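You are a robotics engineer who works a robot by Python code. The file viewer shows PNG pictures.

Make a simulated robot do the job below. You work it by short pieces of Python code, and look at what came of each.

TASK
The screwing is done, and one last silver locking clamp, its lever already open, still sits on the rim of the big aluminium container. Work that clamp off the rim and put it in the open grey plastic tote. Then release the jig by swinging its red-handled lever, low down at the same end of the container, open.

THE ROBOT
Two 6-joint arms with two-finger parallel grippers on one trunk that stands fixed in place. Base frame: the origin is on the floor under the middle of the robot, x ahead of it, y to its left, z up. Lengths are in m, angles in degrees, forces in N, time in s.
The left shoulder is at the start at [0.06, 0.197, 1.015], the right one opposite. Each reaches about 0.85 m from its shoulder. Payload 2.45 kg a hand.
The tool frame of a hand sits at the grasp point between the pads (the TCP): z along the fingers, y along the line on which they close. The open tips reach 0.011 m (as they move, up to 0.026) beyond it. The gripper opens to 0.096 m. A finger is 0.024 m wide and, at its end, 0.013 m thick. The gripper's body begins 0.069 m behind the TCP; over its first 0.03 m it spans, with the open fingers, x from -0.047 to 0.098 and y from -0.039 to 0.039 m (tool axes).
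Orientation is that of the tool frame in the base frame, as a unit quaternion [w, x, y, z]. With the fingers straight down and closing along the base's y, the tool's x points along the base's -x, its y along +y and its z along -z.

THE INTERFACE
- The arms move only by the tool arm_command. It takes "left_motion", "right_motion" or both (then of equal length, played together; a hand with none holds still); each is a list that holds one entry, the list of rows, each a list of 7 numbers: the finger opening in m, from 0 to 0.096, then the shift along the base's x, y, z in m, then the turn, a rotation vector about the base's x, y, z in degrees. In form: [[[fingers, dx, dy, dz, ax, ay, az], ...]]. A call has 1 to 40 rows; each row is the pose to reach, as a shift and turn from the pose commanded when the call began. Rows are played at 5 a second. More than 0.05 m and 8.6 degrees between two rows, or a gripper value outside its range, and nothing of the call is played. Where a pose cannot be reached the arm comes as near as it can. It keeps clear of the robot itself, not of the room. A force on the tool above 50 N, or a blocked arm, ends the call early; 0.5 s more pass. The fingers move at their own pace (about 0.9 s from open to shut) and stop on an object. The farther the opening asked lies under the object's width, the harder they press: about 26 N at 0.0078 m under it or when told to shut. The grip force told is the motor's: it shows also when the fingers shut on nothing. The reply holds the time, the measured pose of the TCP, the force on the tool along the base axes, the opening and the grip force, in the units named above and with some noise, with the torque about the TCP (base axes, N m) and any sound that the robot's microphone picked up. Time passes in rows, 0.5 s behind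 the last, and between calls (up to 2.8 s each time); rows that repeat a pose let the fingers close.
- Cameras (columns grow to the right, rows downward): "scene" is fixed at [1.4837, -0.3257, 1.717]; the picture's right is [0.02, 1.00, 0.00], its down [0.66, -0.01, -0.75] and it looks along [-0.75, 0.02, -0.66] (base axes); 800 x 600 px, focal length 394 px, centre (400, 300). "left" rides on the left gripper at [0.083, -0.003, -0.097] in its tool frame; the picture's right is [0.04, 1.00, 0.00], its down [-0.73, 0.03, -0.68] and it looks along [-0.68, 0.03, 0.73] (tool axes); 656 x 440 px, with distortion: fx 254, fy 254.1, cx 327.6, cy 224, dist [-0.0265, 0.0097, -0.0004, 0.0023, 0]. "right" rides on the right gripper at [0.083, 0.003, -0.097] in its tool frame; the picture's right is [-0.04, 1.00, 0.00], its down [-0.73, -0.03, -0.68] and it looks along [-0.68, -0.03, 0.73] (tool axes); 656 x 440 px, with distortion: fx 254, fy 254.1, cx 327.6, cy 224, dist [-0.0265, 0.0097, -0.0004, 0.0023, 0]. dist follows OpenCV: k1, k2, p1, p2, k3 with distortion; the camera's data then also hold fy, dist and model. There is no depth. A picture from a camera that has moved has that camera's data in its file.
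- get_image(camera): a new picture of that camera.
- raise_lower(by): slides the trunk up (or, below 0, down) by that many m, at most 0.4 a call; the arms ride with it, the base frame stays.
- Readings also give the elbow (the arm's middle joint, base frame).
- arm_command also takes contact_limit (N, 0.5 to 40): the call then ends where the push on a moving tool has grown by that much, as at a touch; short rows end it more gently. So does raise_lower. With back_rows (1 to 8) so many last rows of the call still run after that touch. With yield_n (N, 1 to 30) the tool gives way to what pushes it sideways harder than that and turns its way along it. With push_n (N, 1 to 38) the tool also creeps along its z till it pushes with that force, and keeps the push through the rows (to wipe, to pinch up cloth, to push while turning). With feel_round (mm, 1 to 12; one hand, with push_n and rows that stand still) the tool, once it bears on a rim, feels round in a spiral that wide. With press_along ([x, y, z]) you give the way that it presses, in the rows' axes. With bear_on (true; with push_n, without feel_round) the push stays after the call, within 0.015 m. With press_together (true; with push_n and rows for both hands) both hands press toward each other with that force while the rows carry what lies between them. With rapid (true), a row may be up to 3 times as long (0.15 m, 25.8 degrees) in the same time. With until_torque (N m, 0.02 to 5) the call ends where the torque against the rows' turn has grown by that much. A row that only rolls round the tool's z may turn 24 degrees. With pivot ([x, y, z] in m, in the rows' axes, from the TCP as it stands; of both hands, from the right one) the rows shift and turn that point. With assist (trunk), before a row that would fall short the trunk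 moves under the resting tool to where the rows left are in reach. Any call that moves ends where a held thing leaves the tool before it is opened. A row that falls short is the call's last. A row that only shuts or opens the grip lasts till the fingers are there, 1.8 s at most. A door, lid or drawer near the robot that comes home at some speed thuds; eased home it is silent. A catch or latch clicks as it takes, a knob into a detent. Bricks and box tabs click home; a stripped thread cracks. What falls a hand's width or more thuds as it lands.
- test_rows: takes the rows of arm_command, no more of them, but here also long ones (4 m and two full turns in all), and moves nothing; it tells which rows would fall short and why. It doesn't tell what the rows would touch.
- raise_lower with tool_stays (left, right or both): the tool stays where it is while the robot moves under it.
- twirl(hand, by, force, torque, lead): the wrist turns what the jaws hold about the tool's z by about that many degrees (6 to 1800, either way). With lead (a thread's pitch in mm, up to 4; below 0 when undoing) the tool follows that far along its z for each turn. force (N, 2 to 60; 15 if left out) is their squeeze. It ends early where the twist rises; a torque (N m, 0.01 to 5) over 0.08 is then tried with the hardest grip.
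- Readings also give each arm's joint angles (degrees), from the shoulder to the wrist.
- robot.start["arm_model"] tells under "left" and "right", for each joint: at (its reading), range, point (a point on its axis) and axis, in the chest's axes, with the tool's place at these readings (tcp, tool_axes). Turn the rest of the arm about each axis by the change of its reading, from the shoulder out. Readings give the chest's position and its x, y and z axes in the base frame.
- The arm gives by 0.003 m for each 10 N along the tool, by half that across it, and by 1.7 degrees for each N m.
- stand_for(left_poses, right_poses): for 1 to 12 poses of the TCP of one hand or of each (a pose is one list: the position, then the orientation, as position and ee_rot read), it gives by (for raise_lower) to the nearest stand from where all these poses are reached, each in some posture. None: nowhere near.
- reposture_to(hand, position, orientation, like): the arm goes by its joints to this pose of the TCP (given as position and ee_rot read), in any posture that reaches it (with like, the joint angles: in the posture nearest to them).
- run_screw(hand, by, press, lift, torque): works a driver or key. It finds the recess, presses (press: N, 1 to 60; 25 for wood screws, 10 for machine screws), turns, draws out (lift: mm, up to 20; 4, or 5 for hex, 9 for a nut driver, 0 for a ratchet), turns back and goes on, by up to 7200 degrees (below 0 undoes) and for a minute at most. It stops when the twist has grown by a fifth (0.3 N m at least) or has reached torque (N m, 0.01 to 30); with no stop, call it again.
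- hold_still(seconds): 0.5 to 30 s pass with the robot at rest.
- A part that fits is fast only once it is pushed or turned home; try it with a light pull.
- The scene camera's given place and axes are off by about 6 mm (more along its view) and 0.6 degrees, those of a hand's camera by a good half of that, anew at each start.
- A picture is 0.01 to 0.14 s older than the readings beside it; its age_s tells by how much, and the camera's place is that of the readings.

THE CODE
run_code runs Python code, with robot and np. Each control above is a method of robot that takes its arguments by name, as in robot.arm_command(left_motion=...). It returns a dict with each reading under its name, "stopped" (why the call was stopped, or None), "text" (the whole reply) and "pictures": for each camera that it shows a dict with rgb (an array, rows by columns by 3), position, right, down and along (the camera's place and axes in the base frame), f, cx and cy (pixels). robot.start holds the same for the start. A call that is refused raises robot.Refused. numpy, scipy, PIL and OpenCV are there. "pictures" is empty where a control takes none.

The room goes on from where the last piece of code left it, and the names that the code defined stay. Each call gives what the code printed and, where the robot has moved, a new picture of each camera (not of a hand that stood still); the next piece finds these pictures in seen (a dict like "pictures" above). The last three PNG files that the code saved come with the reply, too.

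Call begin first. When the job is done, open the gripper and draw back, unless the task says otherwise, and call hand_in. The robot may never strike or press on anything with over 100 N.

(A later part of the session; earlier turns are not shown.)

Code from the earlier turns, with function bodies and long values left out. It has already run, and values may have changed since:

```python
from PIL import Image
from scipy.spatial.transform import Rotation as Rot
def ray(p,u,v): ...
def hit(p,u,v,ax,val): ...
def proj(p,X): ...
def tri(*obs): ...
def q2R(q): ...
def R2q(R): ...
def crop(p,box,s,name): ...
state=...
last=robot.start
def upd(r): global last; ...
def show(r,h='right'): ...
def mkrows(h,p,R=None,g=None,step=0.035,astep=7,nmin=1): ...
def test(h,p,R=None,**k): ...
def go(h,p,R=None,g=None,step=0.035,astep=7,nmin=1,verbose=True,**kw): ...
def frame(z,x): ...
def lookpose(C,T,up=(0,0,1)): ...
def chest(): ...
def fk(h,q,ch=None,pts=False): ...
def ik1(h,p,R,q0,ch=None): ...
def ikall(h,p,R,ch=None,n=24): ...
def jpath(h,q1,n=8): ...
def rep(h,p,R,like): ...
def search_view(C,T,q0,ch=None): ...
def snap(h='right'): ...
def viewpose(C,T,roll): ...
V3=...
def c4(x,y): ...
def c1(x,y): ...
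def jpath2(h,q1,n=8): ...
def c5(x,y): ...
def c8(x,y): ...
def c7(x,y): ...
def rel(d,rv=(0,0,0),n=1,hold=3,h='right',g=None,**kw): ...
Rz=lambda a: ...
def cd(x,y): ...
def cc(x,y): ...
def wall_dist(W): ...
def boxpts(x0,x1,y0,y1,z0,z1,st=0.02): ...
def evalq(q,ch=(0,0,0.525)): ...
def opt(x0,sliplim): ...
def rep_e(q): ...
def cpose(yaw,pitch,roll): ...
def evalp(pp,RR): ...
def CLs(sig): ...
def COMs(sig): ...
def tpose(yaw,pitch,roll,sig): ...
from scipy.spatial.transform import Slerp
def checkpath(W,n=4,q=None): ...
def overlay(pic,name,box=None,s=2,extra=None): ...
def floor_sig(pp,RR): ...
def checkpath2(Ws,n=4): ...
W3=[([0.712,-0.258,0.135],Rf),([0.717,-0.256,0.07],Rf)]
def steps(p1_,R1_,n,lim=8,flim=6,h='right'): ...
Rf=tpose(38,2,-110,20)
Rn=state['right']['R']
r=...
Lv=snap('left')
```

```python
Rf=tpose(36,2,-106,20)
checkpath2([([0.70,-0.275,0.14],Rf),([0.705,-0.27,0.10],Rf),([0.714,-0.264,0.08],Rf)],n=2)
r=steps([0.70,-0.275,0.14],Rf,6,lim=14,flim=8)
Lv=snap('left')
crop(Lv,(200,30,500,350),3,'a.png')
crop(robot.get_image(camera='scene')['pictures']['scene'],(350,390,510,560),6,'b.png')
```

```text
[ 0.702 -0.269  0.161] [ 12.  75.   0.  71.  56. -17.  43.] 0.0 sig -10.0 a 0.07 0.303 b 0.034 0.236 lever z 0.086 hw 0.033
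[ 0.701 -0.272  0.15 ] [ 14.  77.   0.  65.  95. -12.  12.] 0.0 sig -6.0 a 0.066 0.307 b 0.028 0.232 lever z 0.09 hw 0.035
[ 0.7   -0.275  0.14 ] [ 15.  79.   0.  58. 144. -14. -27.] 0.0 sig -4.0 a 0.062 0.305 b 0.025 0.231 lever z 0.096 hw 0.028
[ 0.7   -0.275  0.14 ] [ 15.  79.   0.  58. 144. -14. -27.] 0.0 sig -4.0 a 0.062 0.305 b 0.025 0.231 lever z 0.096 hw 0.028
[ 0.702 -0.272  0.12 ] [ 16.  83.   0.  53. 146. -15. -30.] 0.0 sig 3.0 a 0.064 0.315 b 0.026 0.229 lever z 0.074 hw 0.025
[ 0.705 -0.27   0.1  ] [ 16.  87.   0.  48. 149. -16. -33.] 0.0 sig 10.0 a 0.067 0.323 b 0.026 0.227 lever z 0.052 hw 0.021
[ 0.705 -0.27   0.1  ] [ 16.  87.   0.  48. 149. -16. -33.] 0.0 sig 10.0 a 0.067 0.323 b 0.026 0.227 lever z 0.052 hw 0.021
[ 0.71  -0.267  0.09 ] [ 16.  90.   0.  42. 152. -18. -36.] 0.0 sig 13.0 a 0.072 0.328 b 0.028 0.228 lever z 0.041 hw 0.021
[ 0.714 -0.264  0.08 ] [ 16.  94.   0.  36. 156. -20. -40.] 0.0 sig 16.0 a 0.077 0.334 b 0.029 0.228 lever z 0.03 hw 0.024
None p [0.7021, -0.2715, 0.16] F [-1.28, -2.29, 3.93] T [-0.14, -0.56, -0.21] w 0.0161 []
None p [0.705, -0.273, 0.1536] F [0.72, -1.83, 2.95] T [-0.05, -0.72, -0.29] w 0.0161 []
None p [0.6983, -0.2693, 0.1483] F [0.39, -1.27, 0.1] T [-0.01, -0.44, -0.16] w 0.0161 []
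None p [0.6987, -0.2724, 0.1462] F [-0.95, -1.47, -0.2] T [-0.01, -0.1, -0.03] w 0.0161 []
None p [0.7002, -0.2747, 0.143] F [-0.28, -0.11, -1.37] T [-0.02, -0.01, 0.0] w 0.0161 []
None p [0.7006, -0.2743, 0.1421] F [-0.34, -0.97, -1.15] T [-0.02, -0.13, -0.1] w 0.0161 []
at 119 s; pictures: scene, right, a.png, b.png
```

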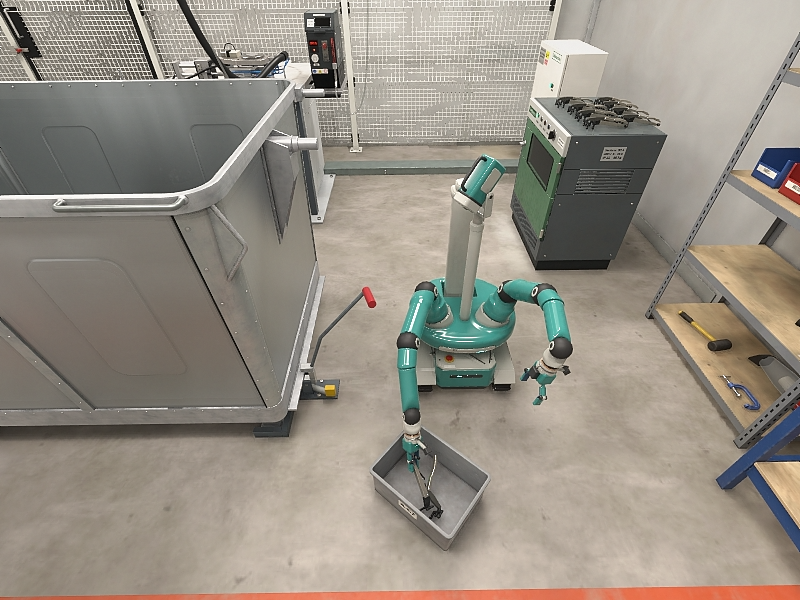

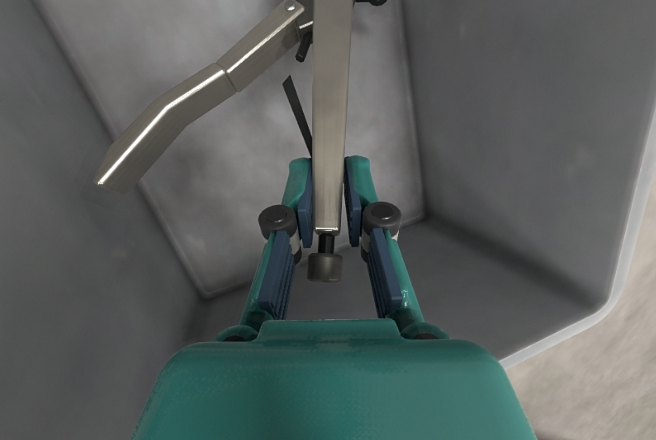

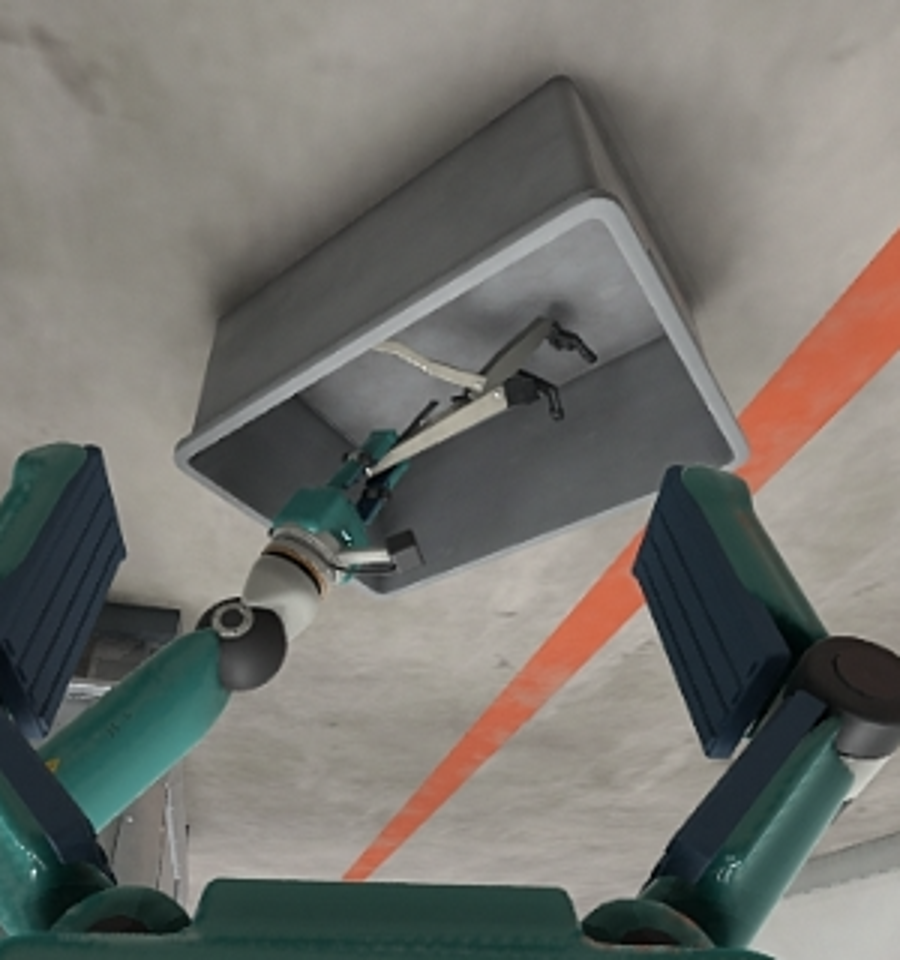

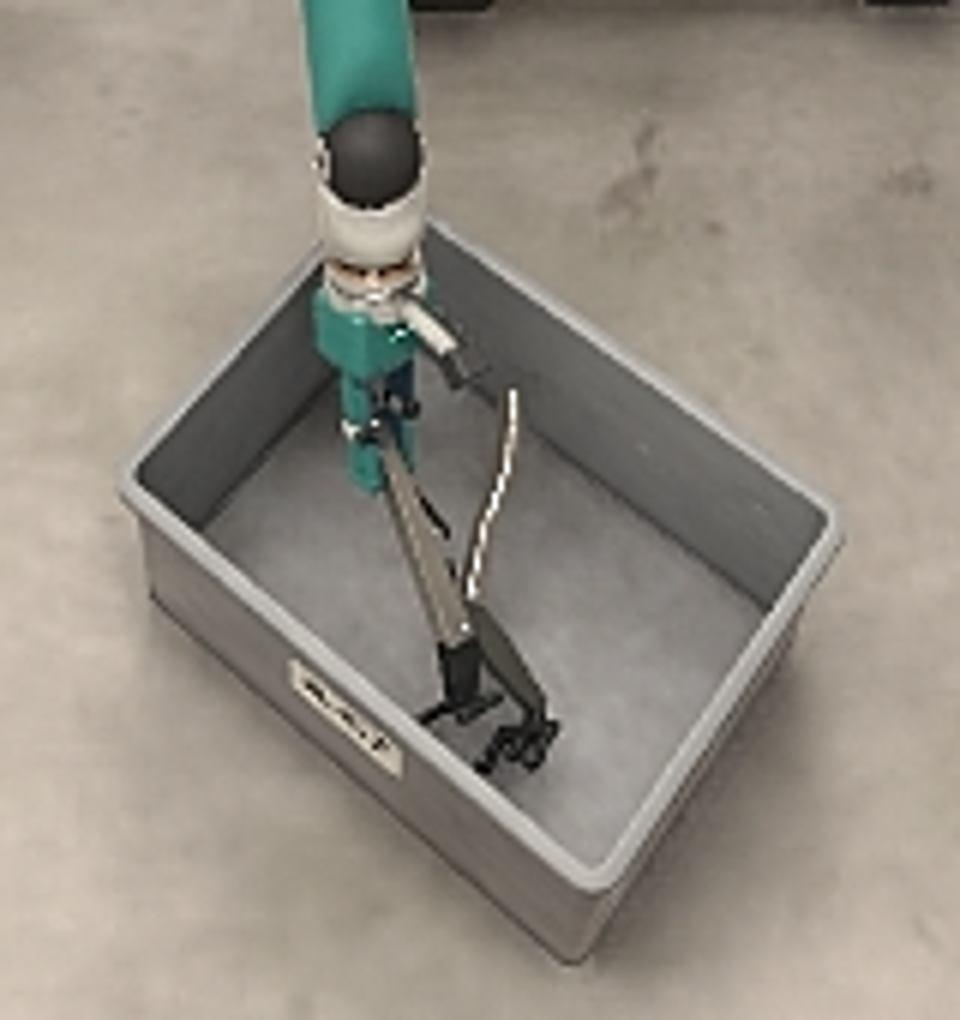

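```python
checkpath2([([0.704,-0.263,0.10],Rf),([0.712,-0.255,0.07],Rf)],n=2)
r=steps([0.704,-0.263,0.10],Rf,6,lim=12,flim=7)
if not r['stopped']: r=steps([0.712,-0.255,0.072],Rf,5,lim=10,flim=7)
print(r['right_joint angles'])
Lv=snap('left')
crop(Lv,(200,30,500,350),3,'a.png')
crop(robot.get_image(camera='scene')['pictures']['scene'],(350,390,510,560),6,'b.png')
```

```text
[ 0.701 -0.274  0.142] [ 15.  79.   0.  58. 144. -14. -27.] 0.0 sig -5.0 a 0.063 0.305 b 0.025 0.231 lever z 0.098 hw 0.029
[ 0.702 -0.269  0.121] [ 15.  83.   0.  54. 145. -14. -28.] 0.0 sig 3.0 a 0.067 0.318 b 0.023 0.227 lever z 0.075 hw 0.028
[ 0.704 -0.263  0.1  ] [ 15.  87.   0.  49. 147. -15. -30.] 0.0 sig 10.0 a 0.071 0.327 b 0.021 0.222 lever z 0.052 hw 0.026
[ 0.704 -0.263  0.1  ] [ 15.  87.   0.  49. 147. -15. -30.] 0.0 sig 10.0 a 0.071 0.327 b 0.021 0.222 lever z 0.052 hw 0.026
[ 0.708 -0.259  0.085] [ 15.  91.   0.  43. 150. -17. -34.] 0.0 sig 15.0 a 0.077 0.334 b 0.021 0.22 lever z 0.035 hw 0.024
[ 0.712 -0.255  0.07 ] [ 15.  96.   0.  35. 155. -20. -39.] 0.0 sig 20.0 a 0.083 0.338 b 0.022 0.218 lever z 0.019 hw 0.024
None p [0.6997, -0.2724, 0.1337] F [-0.39, -0.79, -1.14] T [-0.07, -0.1, -0.08] w 0.0161 []
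None p [0.7008, -0.2708, 0.1308] F [-0.7, -0.9, -1.45] T [-0.01, -0.12, -0.13] w 0.0161 []
None p [0.7025, -0.2677, 0.1159] F [0.13, -0.87, -1.86] T [-0.07, -0.12, -0.12] w 0.0161 []
None p [0.7019, -0.2672, 0.115] F [-0.57, -0.71, -1.77] T [0.02, -0.05, -0.04] w 0.0161 []
None p [0.7049, -0.2671, 0.1071] F [-0.48, -0.32, -1.43] T [-0.02, -0.11, 0.0] w 0.0161 []
None p [0.7038, -0.263, 0.1019] F [-0.1, -0.7, -1.8] T [-0.08, -0.11, -0.14] w 0.0161 []
None p [0.7039, -0.2611, 0.0929] F [0.31, -0.32, -2.01] T [-0.04, -0.06, -0.09] w 0.0161 []
None p [0.7073, -0.2569, 0.0919] F [-0.61, -0.73, -1.84] T [-0.03, -0.03, -0.05] w 0.0161 []
None p [0.7077, -0.2605, 0.0826] F [-0.83, -0.98, -2.49] T [-0.04, -0.05, -0.07] w 0.0161 []
None p [0.7121, -0.2562, 0.0804] F [-0.53, -0.47, -1.93] T [-0.01, -0.06, -0.09] w 0.0161 []
None p [0.7113, -0.2551, 0.0719] F [-0.31, -0.75, -1.96] T [-0.06, -0.12, -0.16] w 0.0161 []
[15.1, 94.2, 0.0, 37.6, 151.7, -18.3, -35.1]
at 133 s; pictures: scene, right, a.png, b.png
```

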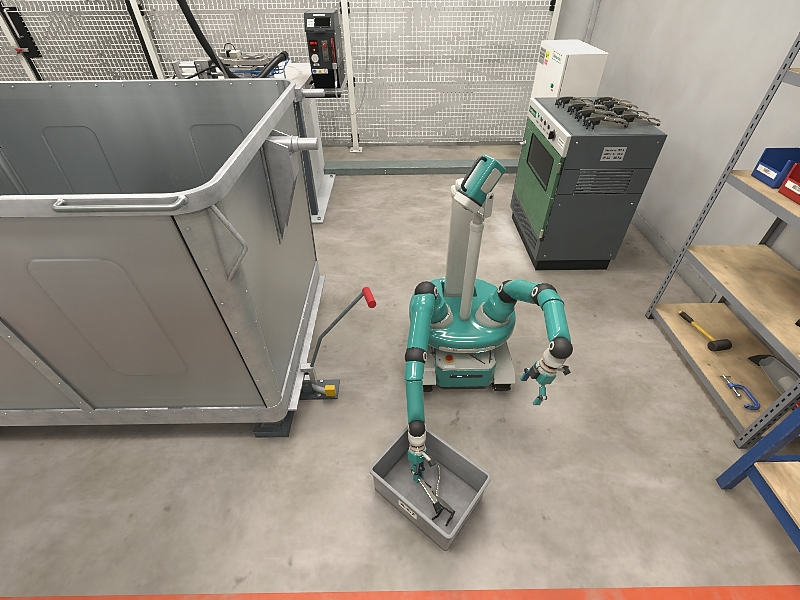

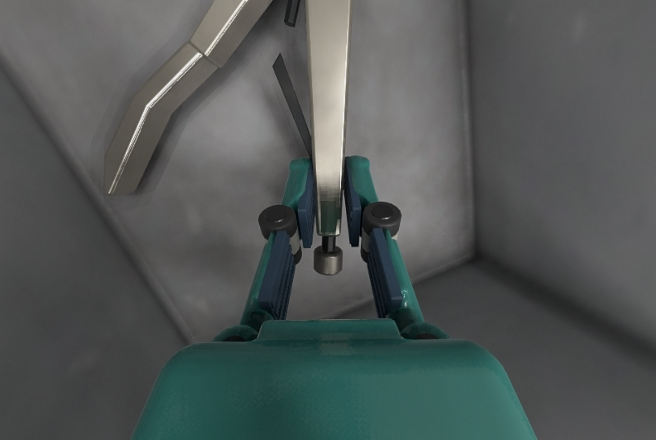

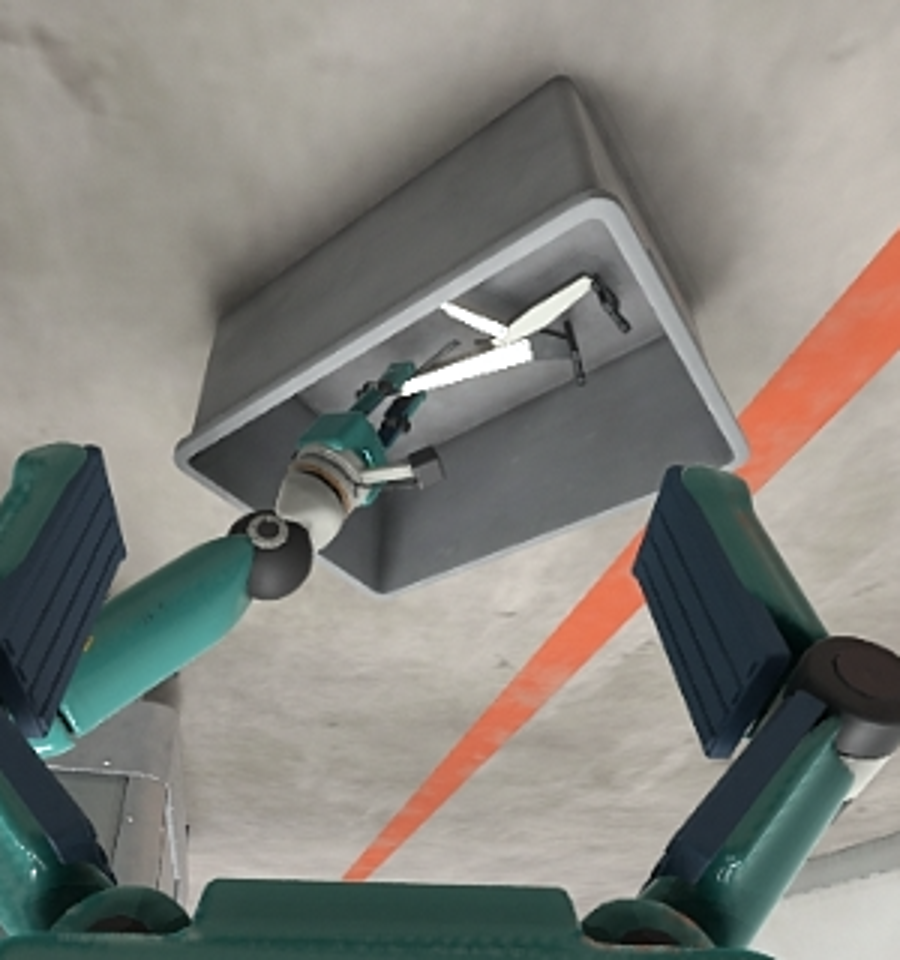

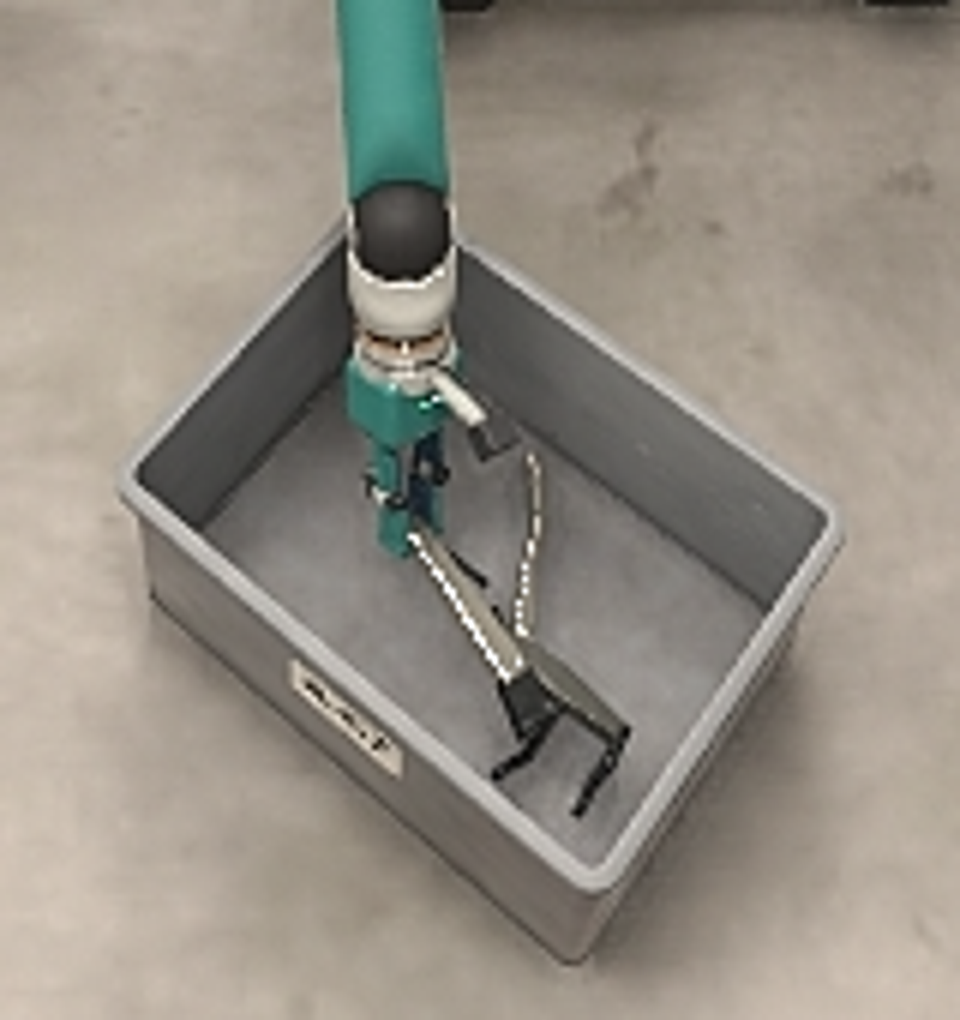

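```python
r=steps([0.712,-0.254,0.060],Rf,3,lim=6,flim=1.5)
print(r['right_joint angles'])
r=rel((0,0,0),hold=3,g=0.022)
r=rel((0,0,0),hold=4,g=0.045)
Image.fromarray(snap()['rgb']).save('c.png')
zt=state['right']['R'].apply([0,0,1])
r=go('right',state['right']['p']-0.04*zt+[0,0,0.02],step=0.008,contact_limit=5)
if not r['stopped']: r=go('right',[0.68,-0.26,0.30],step=0.02)
Lv=snap('left')
crop(Lv,(200,30,500,350),3,'a.png')
crop(robot.get_image(camera='scene')['pictures']['scene'],(350,390,510,560),6,'b.png')
```

```text
None p [0.7126, -0.2533, 0.0668] F [0.05, -0.46, -1.92] T [-0.05, -0.02, -0.1] w 0.0161 []
None p [0.7119, -0.2546, 0.0641] F [0.72, -0.19, -2.59] T [0.0, -0.06, -0.02] w 0.0161 []
None p [0.7108, -0.2534, 0.0604] F [0.16, -0.84, -0.92] T [0.07, 0.02, -0.11] w 0.0161 []
[15.7, 97.5, 0.0, 31.9, 158.2, -20.4, -42.3]
None p [0.7124, -0.2539, 0.06] F [-0.22, -0.18, -0.09] T [0.0, 0.0, 0.0] w 0.0216 []
None p [0.7125, -0.2539, 0.0599] F [-0.02, -0.03, -0.13] T [0.01, 0.02, -0.01] w 0.0446 []
stopped: None | t 142.5
   position [0.6917, -0.2547, 0.1156];   ee_rot [0.062, 0.913, 0.332, 0.23];   force [0.6, -0.1, 0.5];   torque [-0.03, 0.0, -0.04];   gripper_width 0.0446;   gripper_force 0.1;   joint angles [14.4, 81.2, 0.0, 58.7, 136.8, -11.9, -19.1];   elbow [0.3897, -0.282, 0.517];
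stopped: None | t 145.0
   position [0.6827, -0.2614, 0.3];   ee_rot [0.062, 0.913, 0.332, 0.23];   force [0.7, -0.3, 0.6];   torque [0.01, 0.01, 0.01];   gripper_width 0.0446;   gripper_force 0.0;   joint angles [8.6, 54.6, 0.0, 78.4, 145.5, -19.9, -23.8];   elbow [0.3487, -0.2943, 0.6706];
at 145 s; pictures: scene, right, c.png, a.png, b.png
```

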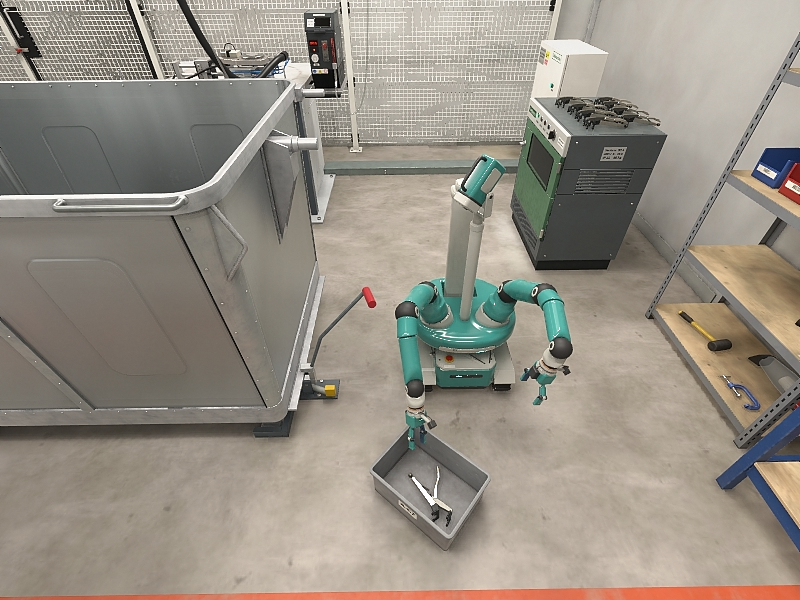

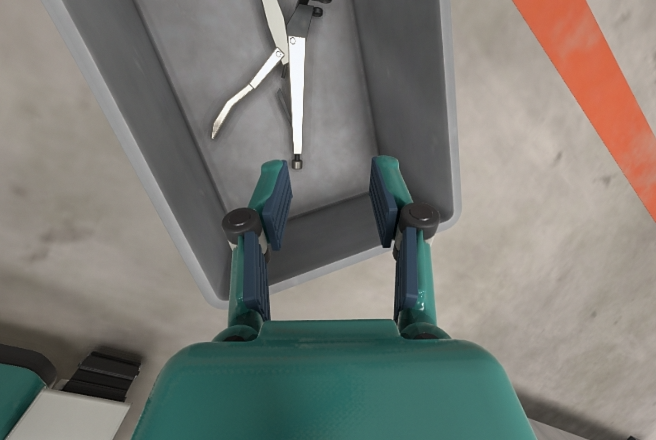

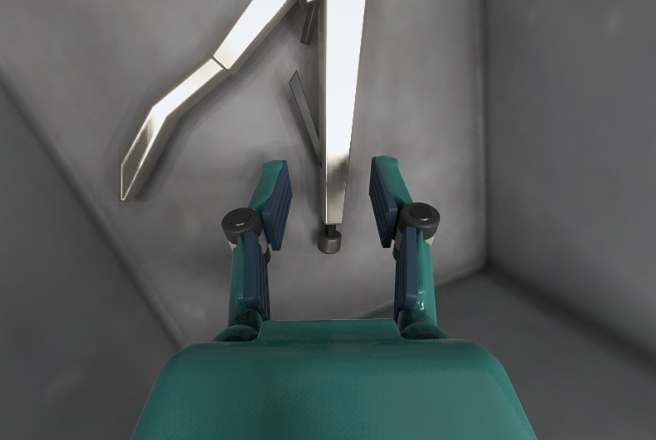

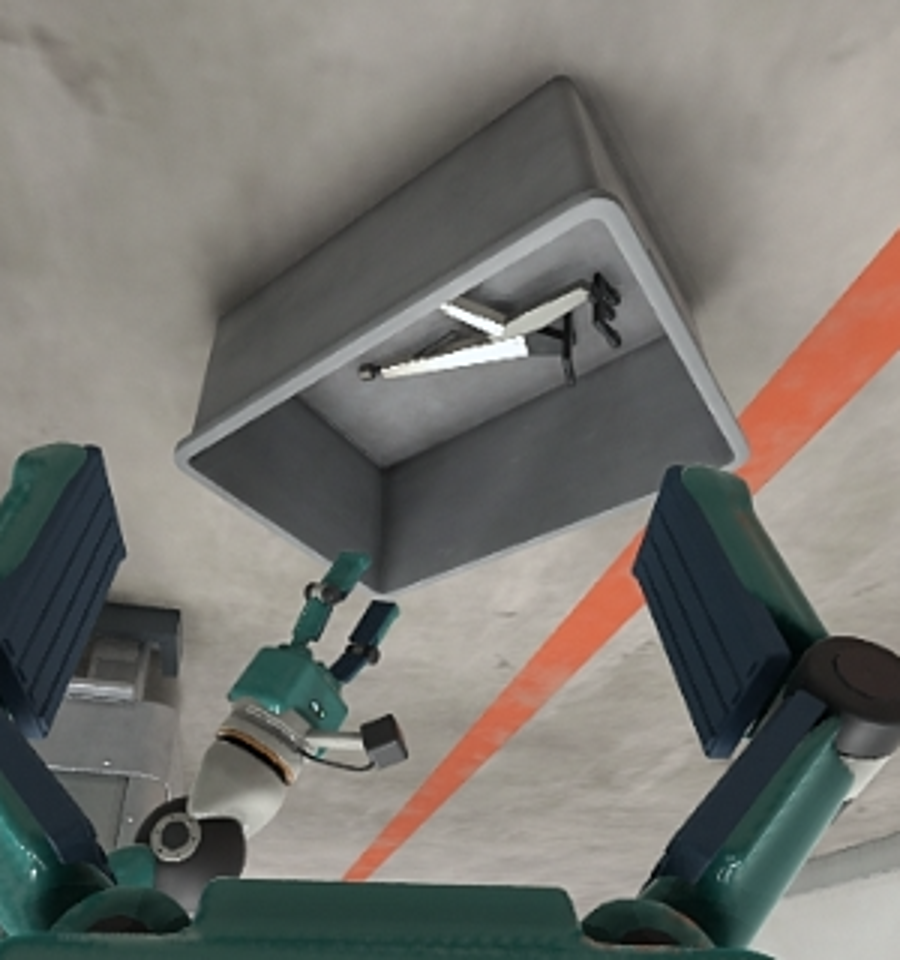

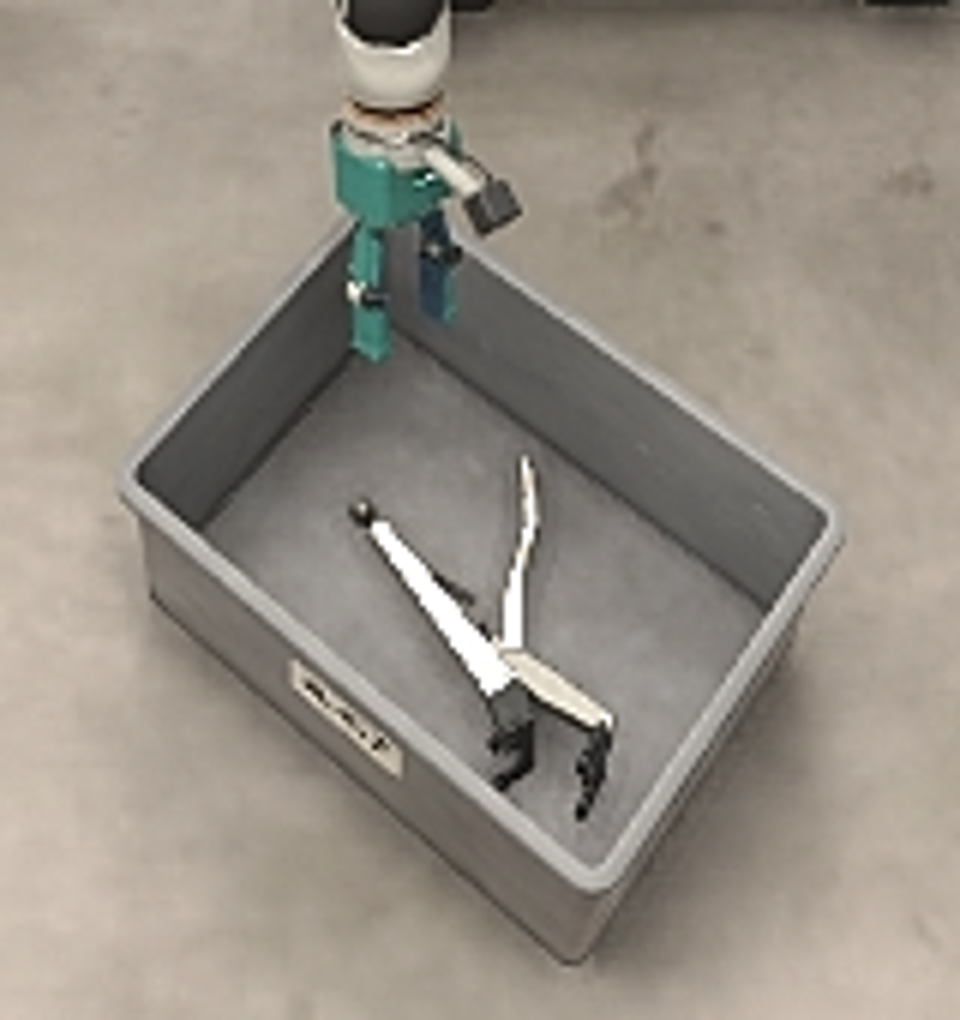

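```python
q0=last['right_joint angles']
for C in [(0.52,-0.55,0.42),(0.5,-0.45,0.5)]:
    print(C);search_view(C,(0.24,-0.70,0.15),q0)
```

```text
(0.52, -0.55, 0.42)
-180 [ 0.438 -0.595  0.333] z [-0.1  -0.06 -0.99] x [ 0.86  0.5  -0.12] [ 41.  43.   0.  67. 156. -61. -61.]
-150 [ 0.438 -0.597  0.334] z [ 0.01 -0.38 -0.92] x [ 0.99  0.15 -0.06] [ 38.  36.   0.  89. 124. -40.  -8.]
-120 [ 0.438 -0.6    0.336] z [-0.02 -0.68 -0.73] x [ 0.98 -0.17  0.14] [ 33.  38.   0.  99.  88. -49.  52.]
-90 [ 0.437 -0.601  0.338] z [-0.17 -0.86 -0.47] x [ 0.83 -0.39  0.41] [ 29.  48.   0.  95.  80. -72.  85.]
-60 [ 0.435 -0.601  0.34 ] z [-0.41 -0.89 -0.21] x [ 0.58 -0.43  0.69] [ 28.  62.   0.  77.  84. -92. 102.]
-30 [ 0.433 -0.599  0.341] z [-0.67 -0.74 -0.02] x [ 0.3  -0.3   0.91] [  29.   78.    0.   44.   86. -109.  109.]
(0.5, -0.45, 0.5)
-180 [ 0.437 -0.511  0.407] z [-0.04 -0.04 -1.  ] x [ 0.69  0.72 -0.05] [ 33.  28.   0.  86. 157. -58. -68.]
-150 [ 0.438 -0.514  0.408] z [ 0.15 -0.33 -0.93] x [0.91 0.42 0.01] [ 30.  20.   0. 106. 127. -36. -17.]
-120 [ 0.439 -0.516  0.41 ] z [ 0.2  -0.63 -0.75] x [0.98 0.09 0.19] [ 25.  21.   0. 118.  83. -44.  52.]
-90 [ 0.437 -0.518  0.412] z [ 0.09 -0.86 -0.51] x [ 0.88 -0.17  0.44] [ 19.  31.   0. 118.  74. -68.  89.]
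-60 [ 0.435 -0.518  0.413] z [-0.14 -0.95 -0.26] x [ 0.64 -0.29  0.71] [ 17.  44.   0. 108.  80. -90. 112.]
-30 [ 0.433 -0.517  0.415] z [-0.44 -0.89 -0.09] x [ 0.32 -0.25  0.91] [  17.   56.    0.   88.   90. -106.  128.]
150 [ 0.435 -0.509  0.408] z [-0.32  0.17 -0.93] x [0.38 0.92 0.03] [ 34.  42.   0.  60. 162. -88. -96.]
at 145 s; pictures: none, as the robot has not moved
```

```python
r=robot.raise_lower(by=0.38);upd(r);show(r)
q0=last['right_joint angles']
for C in [(0.55,-0.42,0.82),(0.58,-0.5,0.72)]:
    print(C);search_view(C,(0.26,-0.55,0.45),q0)
```

```text
stopped: None | t 150.0
   position [0.6831, -0.2613, 0.6794];   ee_rot [0.062, 0.913, 0.332, 0.23];   force [-0.3, -0.2, -0.7];   torque [-0.01, 0.01, -0.01];   gripper_width 0.0446;   gripper_force 0.1;   joint angles [8.6, 54.6, 0.0, 78.3, 145.6, -20.0, -23.9];   elbow [0.3476, -0.2929, 1.0474];
(0.55, -0.42, 0.82)
-180 [ 0.478 -0.453  0.72 ] z [ 0.04  0.02 -1.  ] x [0.89 0.45 0.04] [ 30.  34.   0.  91. 158. -45. -42.]
-150 [ 0.478 -0.455  0.72 ] z [ 0.11 -0.32 -0.94] x [0.99 0.08 0.09] [ 23.  32.   0. 105. 118. -37.  21.]
-120 [ 0.478 -0.458  0.722] z [ 0.04 -0.63 -0.78] x [ 0.93 -0.25  0.26] [ 16.  38.   0. 107.  94. -54.  71.]
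-90 [ 0.476 -0.459  0.724] z [-0.16 -0.82 -0.55] x [ 0.73 -0.47  0.49] [ 12.  49.   0.  98.  95. -77.  96.]
-60 [ 0.474 -0.459  0.725] z [-0.43 -0.84 -0.33] x [ 0.44 -0.52  0.73] [ 12.  62.   0.  79. 101. -97. 112.]
120 [ 0.474 -0.449  0.721] z [-0.44  0.45 -0.78] x [0.37 0.88 0.3 ] [ 33.  69.   0.  24.  -7. 114.  77.]
150 [ 0.477 -0.45   0.72 ] z [-0.17  0.3  -0.94] x [0.66 0.74 0.12] [ 33.  46.   0.  68.  -7.  74. 102.]
(0.58, -0.5, 0.72)
-180 [ 0.487 -0.515  0.634] z [-0.12 -0.02 -0.99] x [ 0.97  0.19 -0.13] [ 35.  53.   0.  68. 154. -56. -30.]
-150 [ 0.486 -0.518  0.635] z [-0.13 -0.37 -0.92] x [ 0.98 -0.18 -0.07] [ 29.  51.   0.  81. 123. -50.  22.]
-120 [ 0.485 -0.52   0.637] z [-0.25 -0.64 -0.73] x [ 0.87 -0.48  0.13] [ 23.  58.   0.  79. 105. -65.  61.]
-90 [ 0.484 -0.52   0.639] z [-0.45 -0.76 -0.47] x [ 0.66 -0.64  0.4 ] [ 21.  72.   0.  61. 102. -87.  81.]
150 [ 0.486 -0.512  0.635] z [-0.23  0.31 -0.92] x [ 0.84  0.54 -0.03] [ 39.  70.   0.  31. -10.  89. 112.]
at 150 s; pictures: scene, right, left
```

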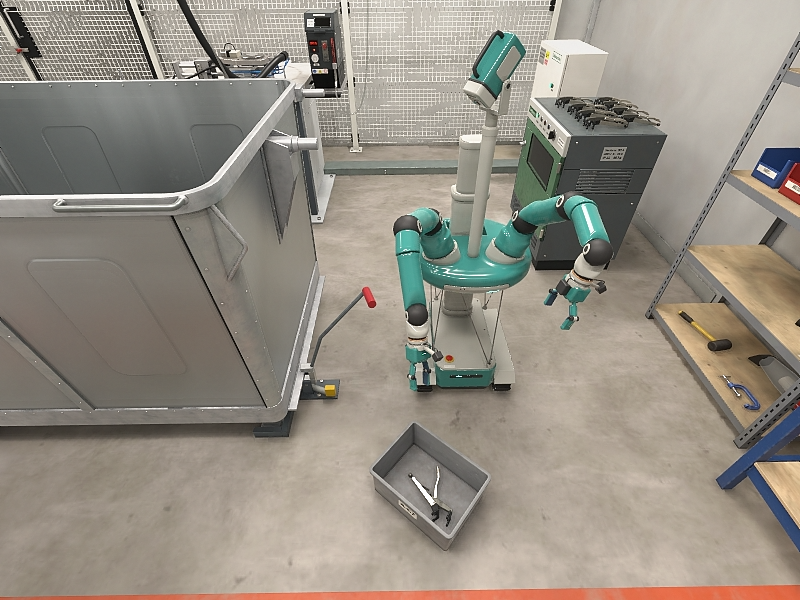

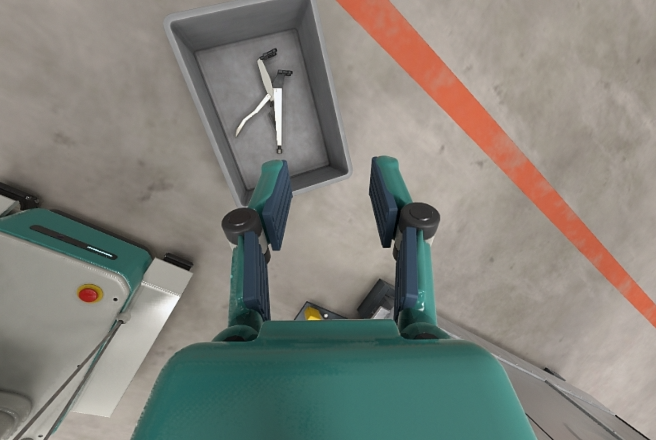

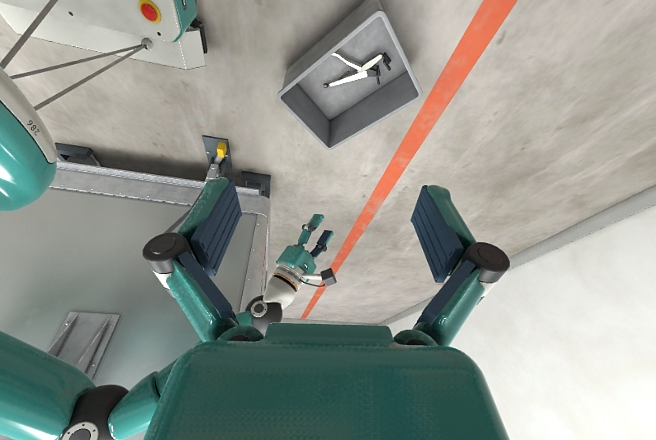

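```python
p,R=viewpose((0.60,-0.50,0.74),(0.24,-0.55,0.52),-150)
print(p,R.as_matrix(),ik1('right',p,R,last['right_joint angles']))
t=test('right',p,R)
if 'short' not in t['text']:
    go('right',p,R,g=0.096,step=0.025,astep=5)
    J1=snap()
```

```text
[ 0.4946 -0.5178  0.6702] [[ 0.9578 -0.0977 -0.2705]
 [-0.2    -0.9021 -0.3823]
 [-0.2066  0.4202 -0.8836]] (array([ 25.5882,  53.618 ,   0.    ,  69.9102, 128.084 , -65.0781,
        13.3216]), np.float64(1.1467151134248757e-14))
every row is in reach
stopped: None | t 153.4
   position [0.4945, -0.5185, 0.6711];   ee_rot [0.211, 0.967, -0.076, -0.123];   force [0.5, -0.2, -0.1];   torque [0.01, -0.03, -0.04];   gripper_width 0.0961;   gripper_force 0.0;   joint angles [25.5, 53.1, 0.0, 70.5, 127.8, -65.2, 13.7];   elbow [0.3215, -0.3737, 1.0303];
at 153 s; pictures: scene, right
```

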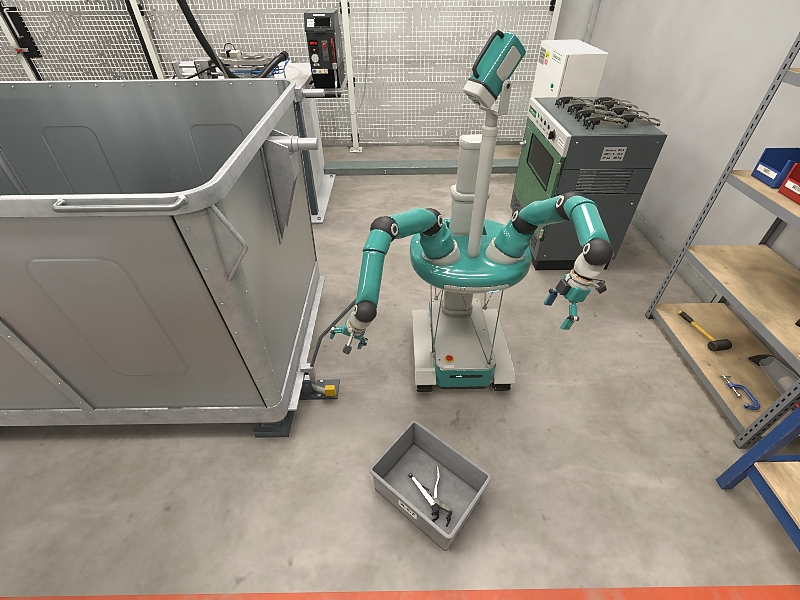

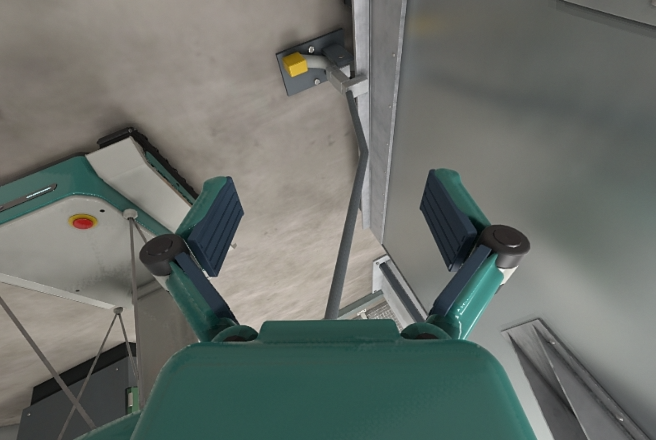

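```python
crop(J1,(260,10,400,130),7,'a.png')
Rv=state['right']['R']
go('right',[0.47,-0.47,0.80],Rv,step=0.025)
J2=snap();Image.fromarray(J2['rgb']).save('b.png')
p,R=viewpose((0.58,-0.56,0.56),(0.24,-0.66,0.28),-160)
print(p,ik1('right',p,R,last['right_joint angles']))
q,e=ik1('right',p,R,last['right_joint angles']);jpath2('right',q,4)
```

```text
stopped: None | t 155.5
   position [0.4698, -0.4685, 0.8005];   ee_rot [0.211, 0.967, -0.076, -0.123];   force [0.5, 0.3, -0.3];   torque [0.01, 0.0, -0.01];   gripper_width 0.0961;   gripper_force 0.0;   joint angles [17.0, 35.2, 0.0, 83.2, 131.9, -74.0, 14.3];   elbow [0.2726, -0.3463, 1.1245];
[ 0.4875 -0.5896  0.4771] (array([ 40.6926,  78.314 ,   0.    ,  44.4537, 135.035 , -46.3723,
       -15.8534]), np.float64(5.555665090291921e-13))
[ 17.  35.   0.  83. 132. -74.  14.] tcp [ 0.469 -0.468  0.803] min [ 0.439 -0.53   0.764] max [ 0.596 -0.38   0.926] wr [ 0.529 -0.382  0.998] el [ 0.27 -0.34  1.12]
[ 23.  46.   0.  74. 133. -67.   7.] tcp [ 0.497 -0.501  0.727] min [ 0.466 -0.564  0.691] max [ 0.62  -0.413  0.851] wr [ 0.549 -0.424  0.928] el [ 0.3  -0.36  1.07]
[ 29.  57.   0.  64. 133. -60.  -1.] tcp [ 0.51  -0.534  0.645] min [ 0.477 -0.6    0.613] max [ 0.628 -0.447  0.769] wr [ 0.553 -0.465  0.851] el [ 0.32 -0.38  1.  ]
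[ 35.  68.   0.  54. 134. -53.  -8.] tcp [ 0.507 -0.565  0.561] min [ 0.469 -0.631  0.53 ] max [ 0.622 -0.478  0.684] wr [ 0.54  -0.501  0.77 ] el [ 0.33 -0.4   0.93]
[ 41.  78.   0.  44. 135. -46. -16.] tcp [ 0.487 -0.59   0.477] min [ 0.444 -0.658  0.448] max [ 0.6   -0.502  0.599] wr [ 0.511 -0.529  0.689] el [ 0.31 -0.41  0.86]
at 156 s; pictures: scene, right, a.png, b.png
```

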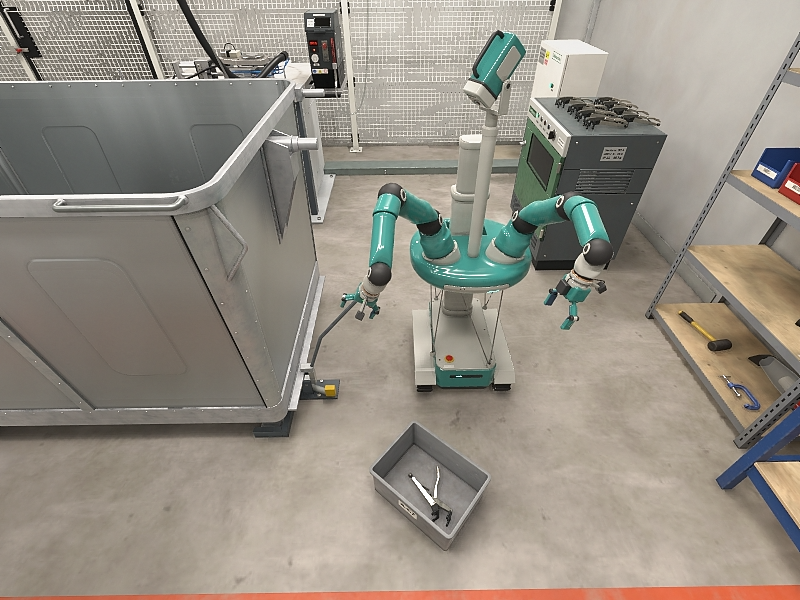

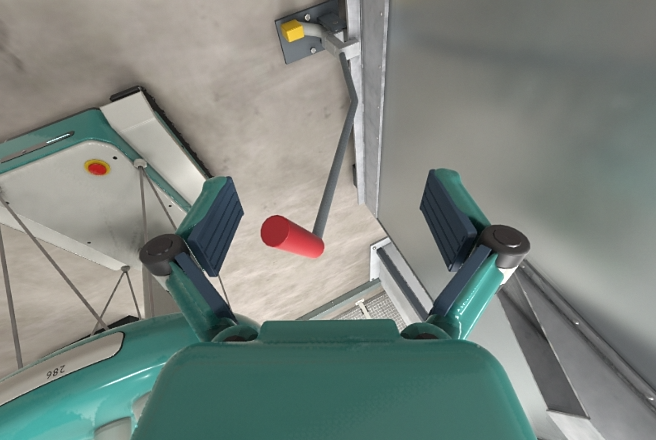

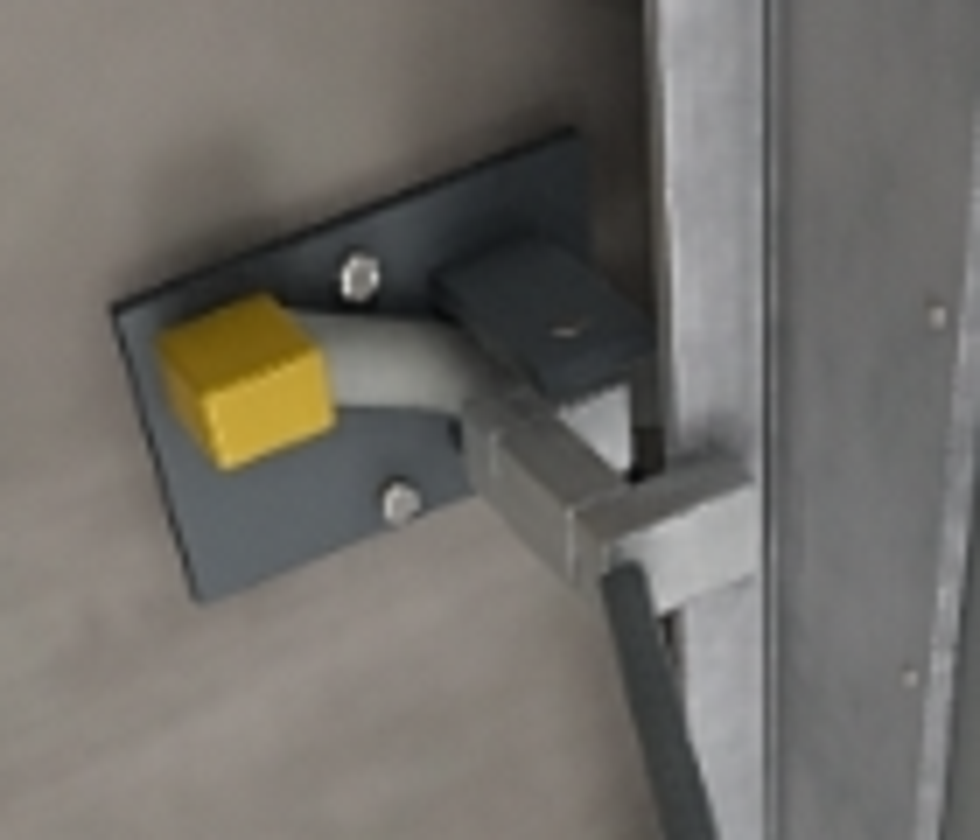

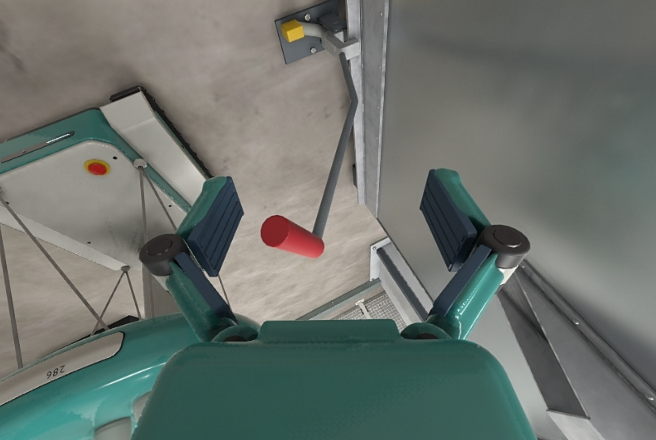

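```python
go('right',[0.50,-0.52,0.70],Rv,step=0.03)
t=test('right',p,R)
if 'short' not in t['text']:
    go('right',p,R,step=0.025)
    J3=snap()
    crop(J3,(250,40,430,200),6,'a.png')
crop(J2,(240,190,360,280),7,'b.png')
crop(V3,(480,270,600,440),6,'c.png')
```

```text
stopped: None | t 156.8
   position [0.4978, -0.5188, 0.6992];   ee_rot [0.21, 0.967, -0.077, -0.124];   force [-0.4, 0.4, -0.1];   torque [-0.03, 0.0, 0.01];   gripper_width 0.0961;   gripper_force 0.0;   joint angles [24.4, 50.8, 0.0, 69.3, 129.4, -68.2, 11.2];   elbow [0.3169, -0.3673, 1.0419];
every row is in reach
stopped: None | t 159.3
   position [0.4891, -0.5927, 0.4776];   ee_rot [0.136, 0.988, 0.044, -0.058];   force [0.1, -0.3, 0.8];   torque [0.0, -0.06, 0.02];   gripper_width 0.0961;   gripper_force 0.1;   joint angles [40.7, 78.5, 0.0, 43.5, 135.7, -46.8, -16.6];   elbow [0.3162, -0.4144, 0.8636];
at 159 s; pictures: scene, right, a.png, b.png, c.png
```

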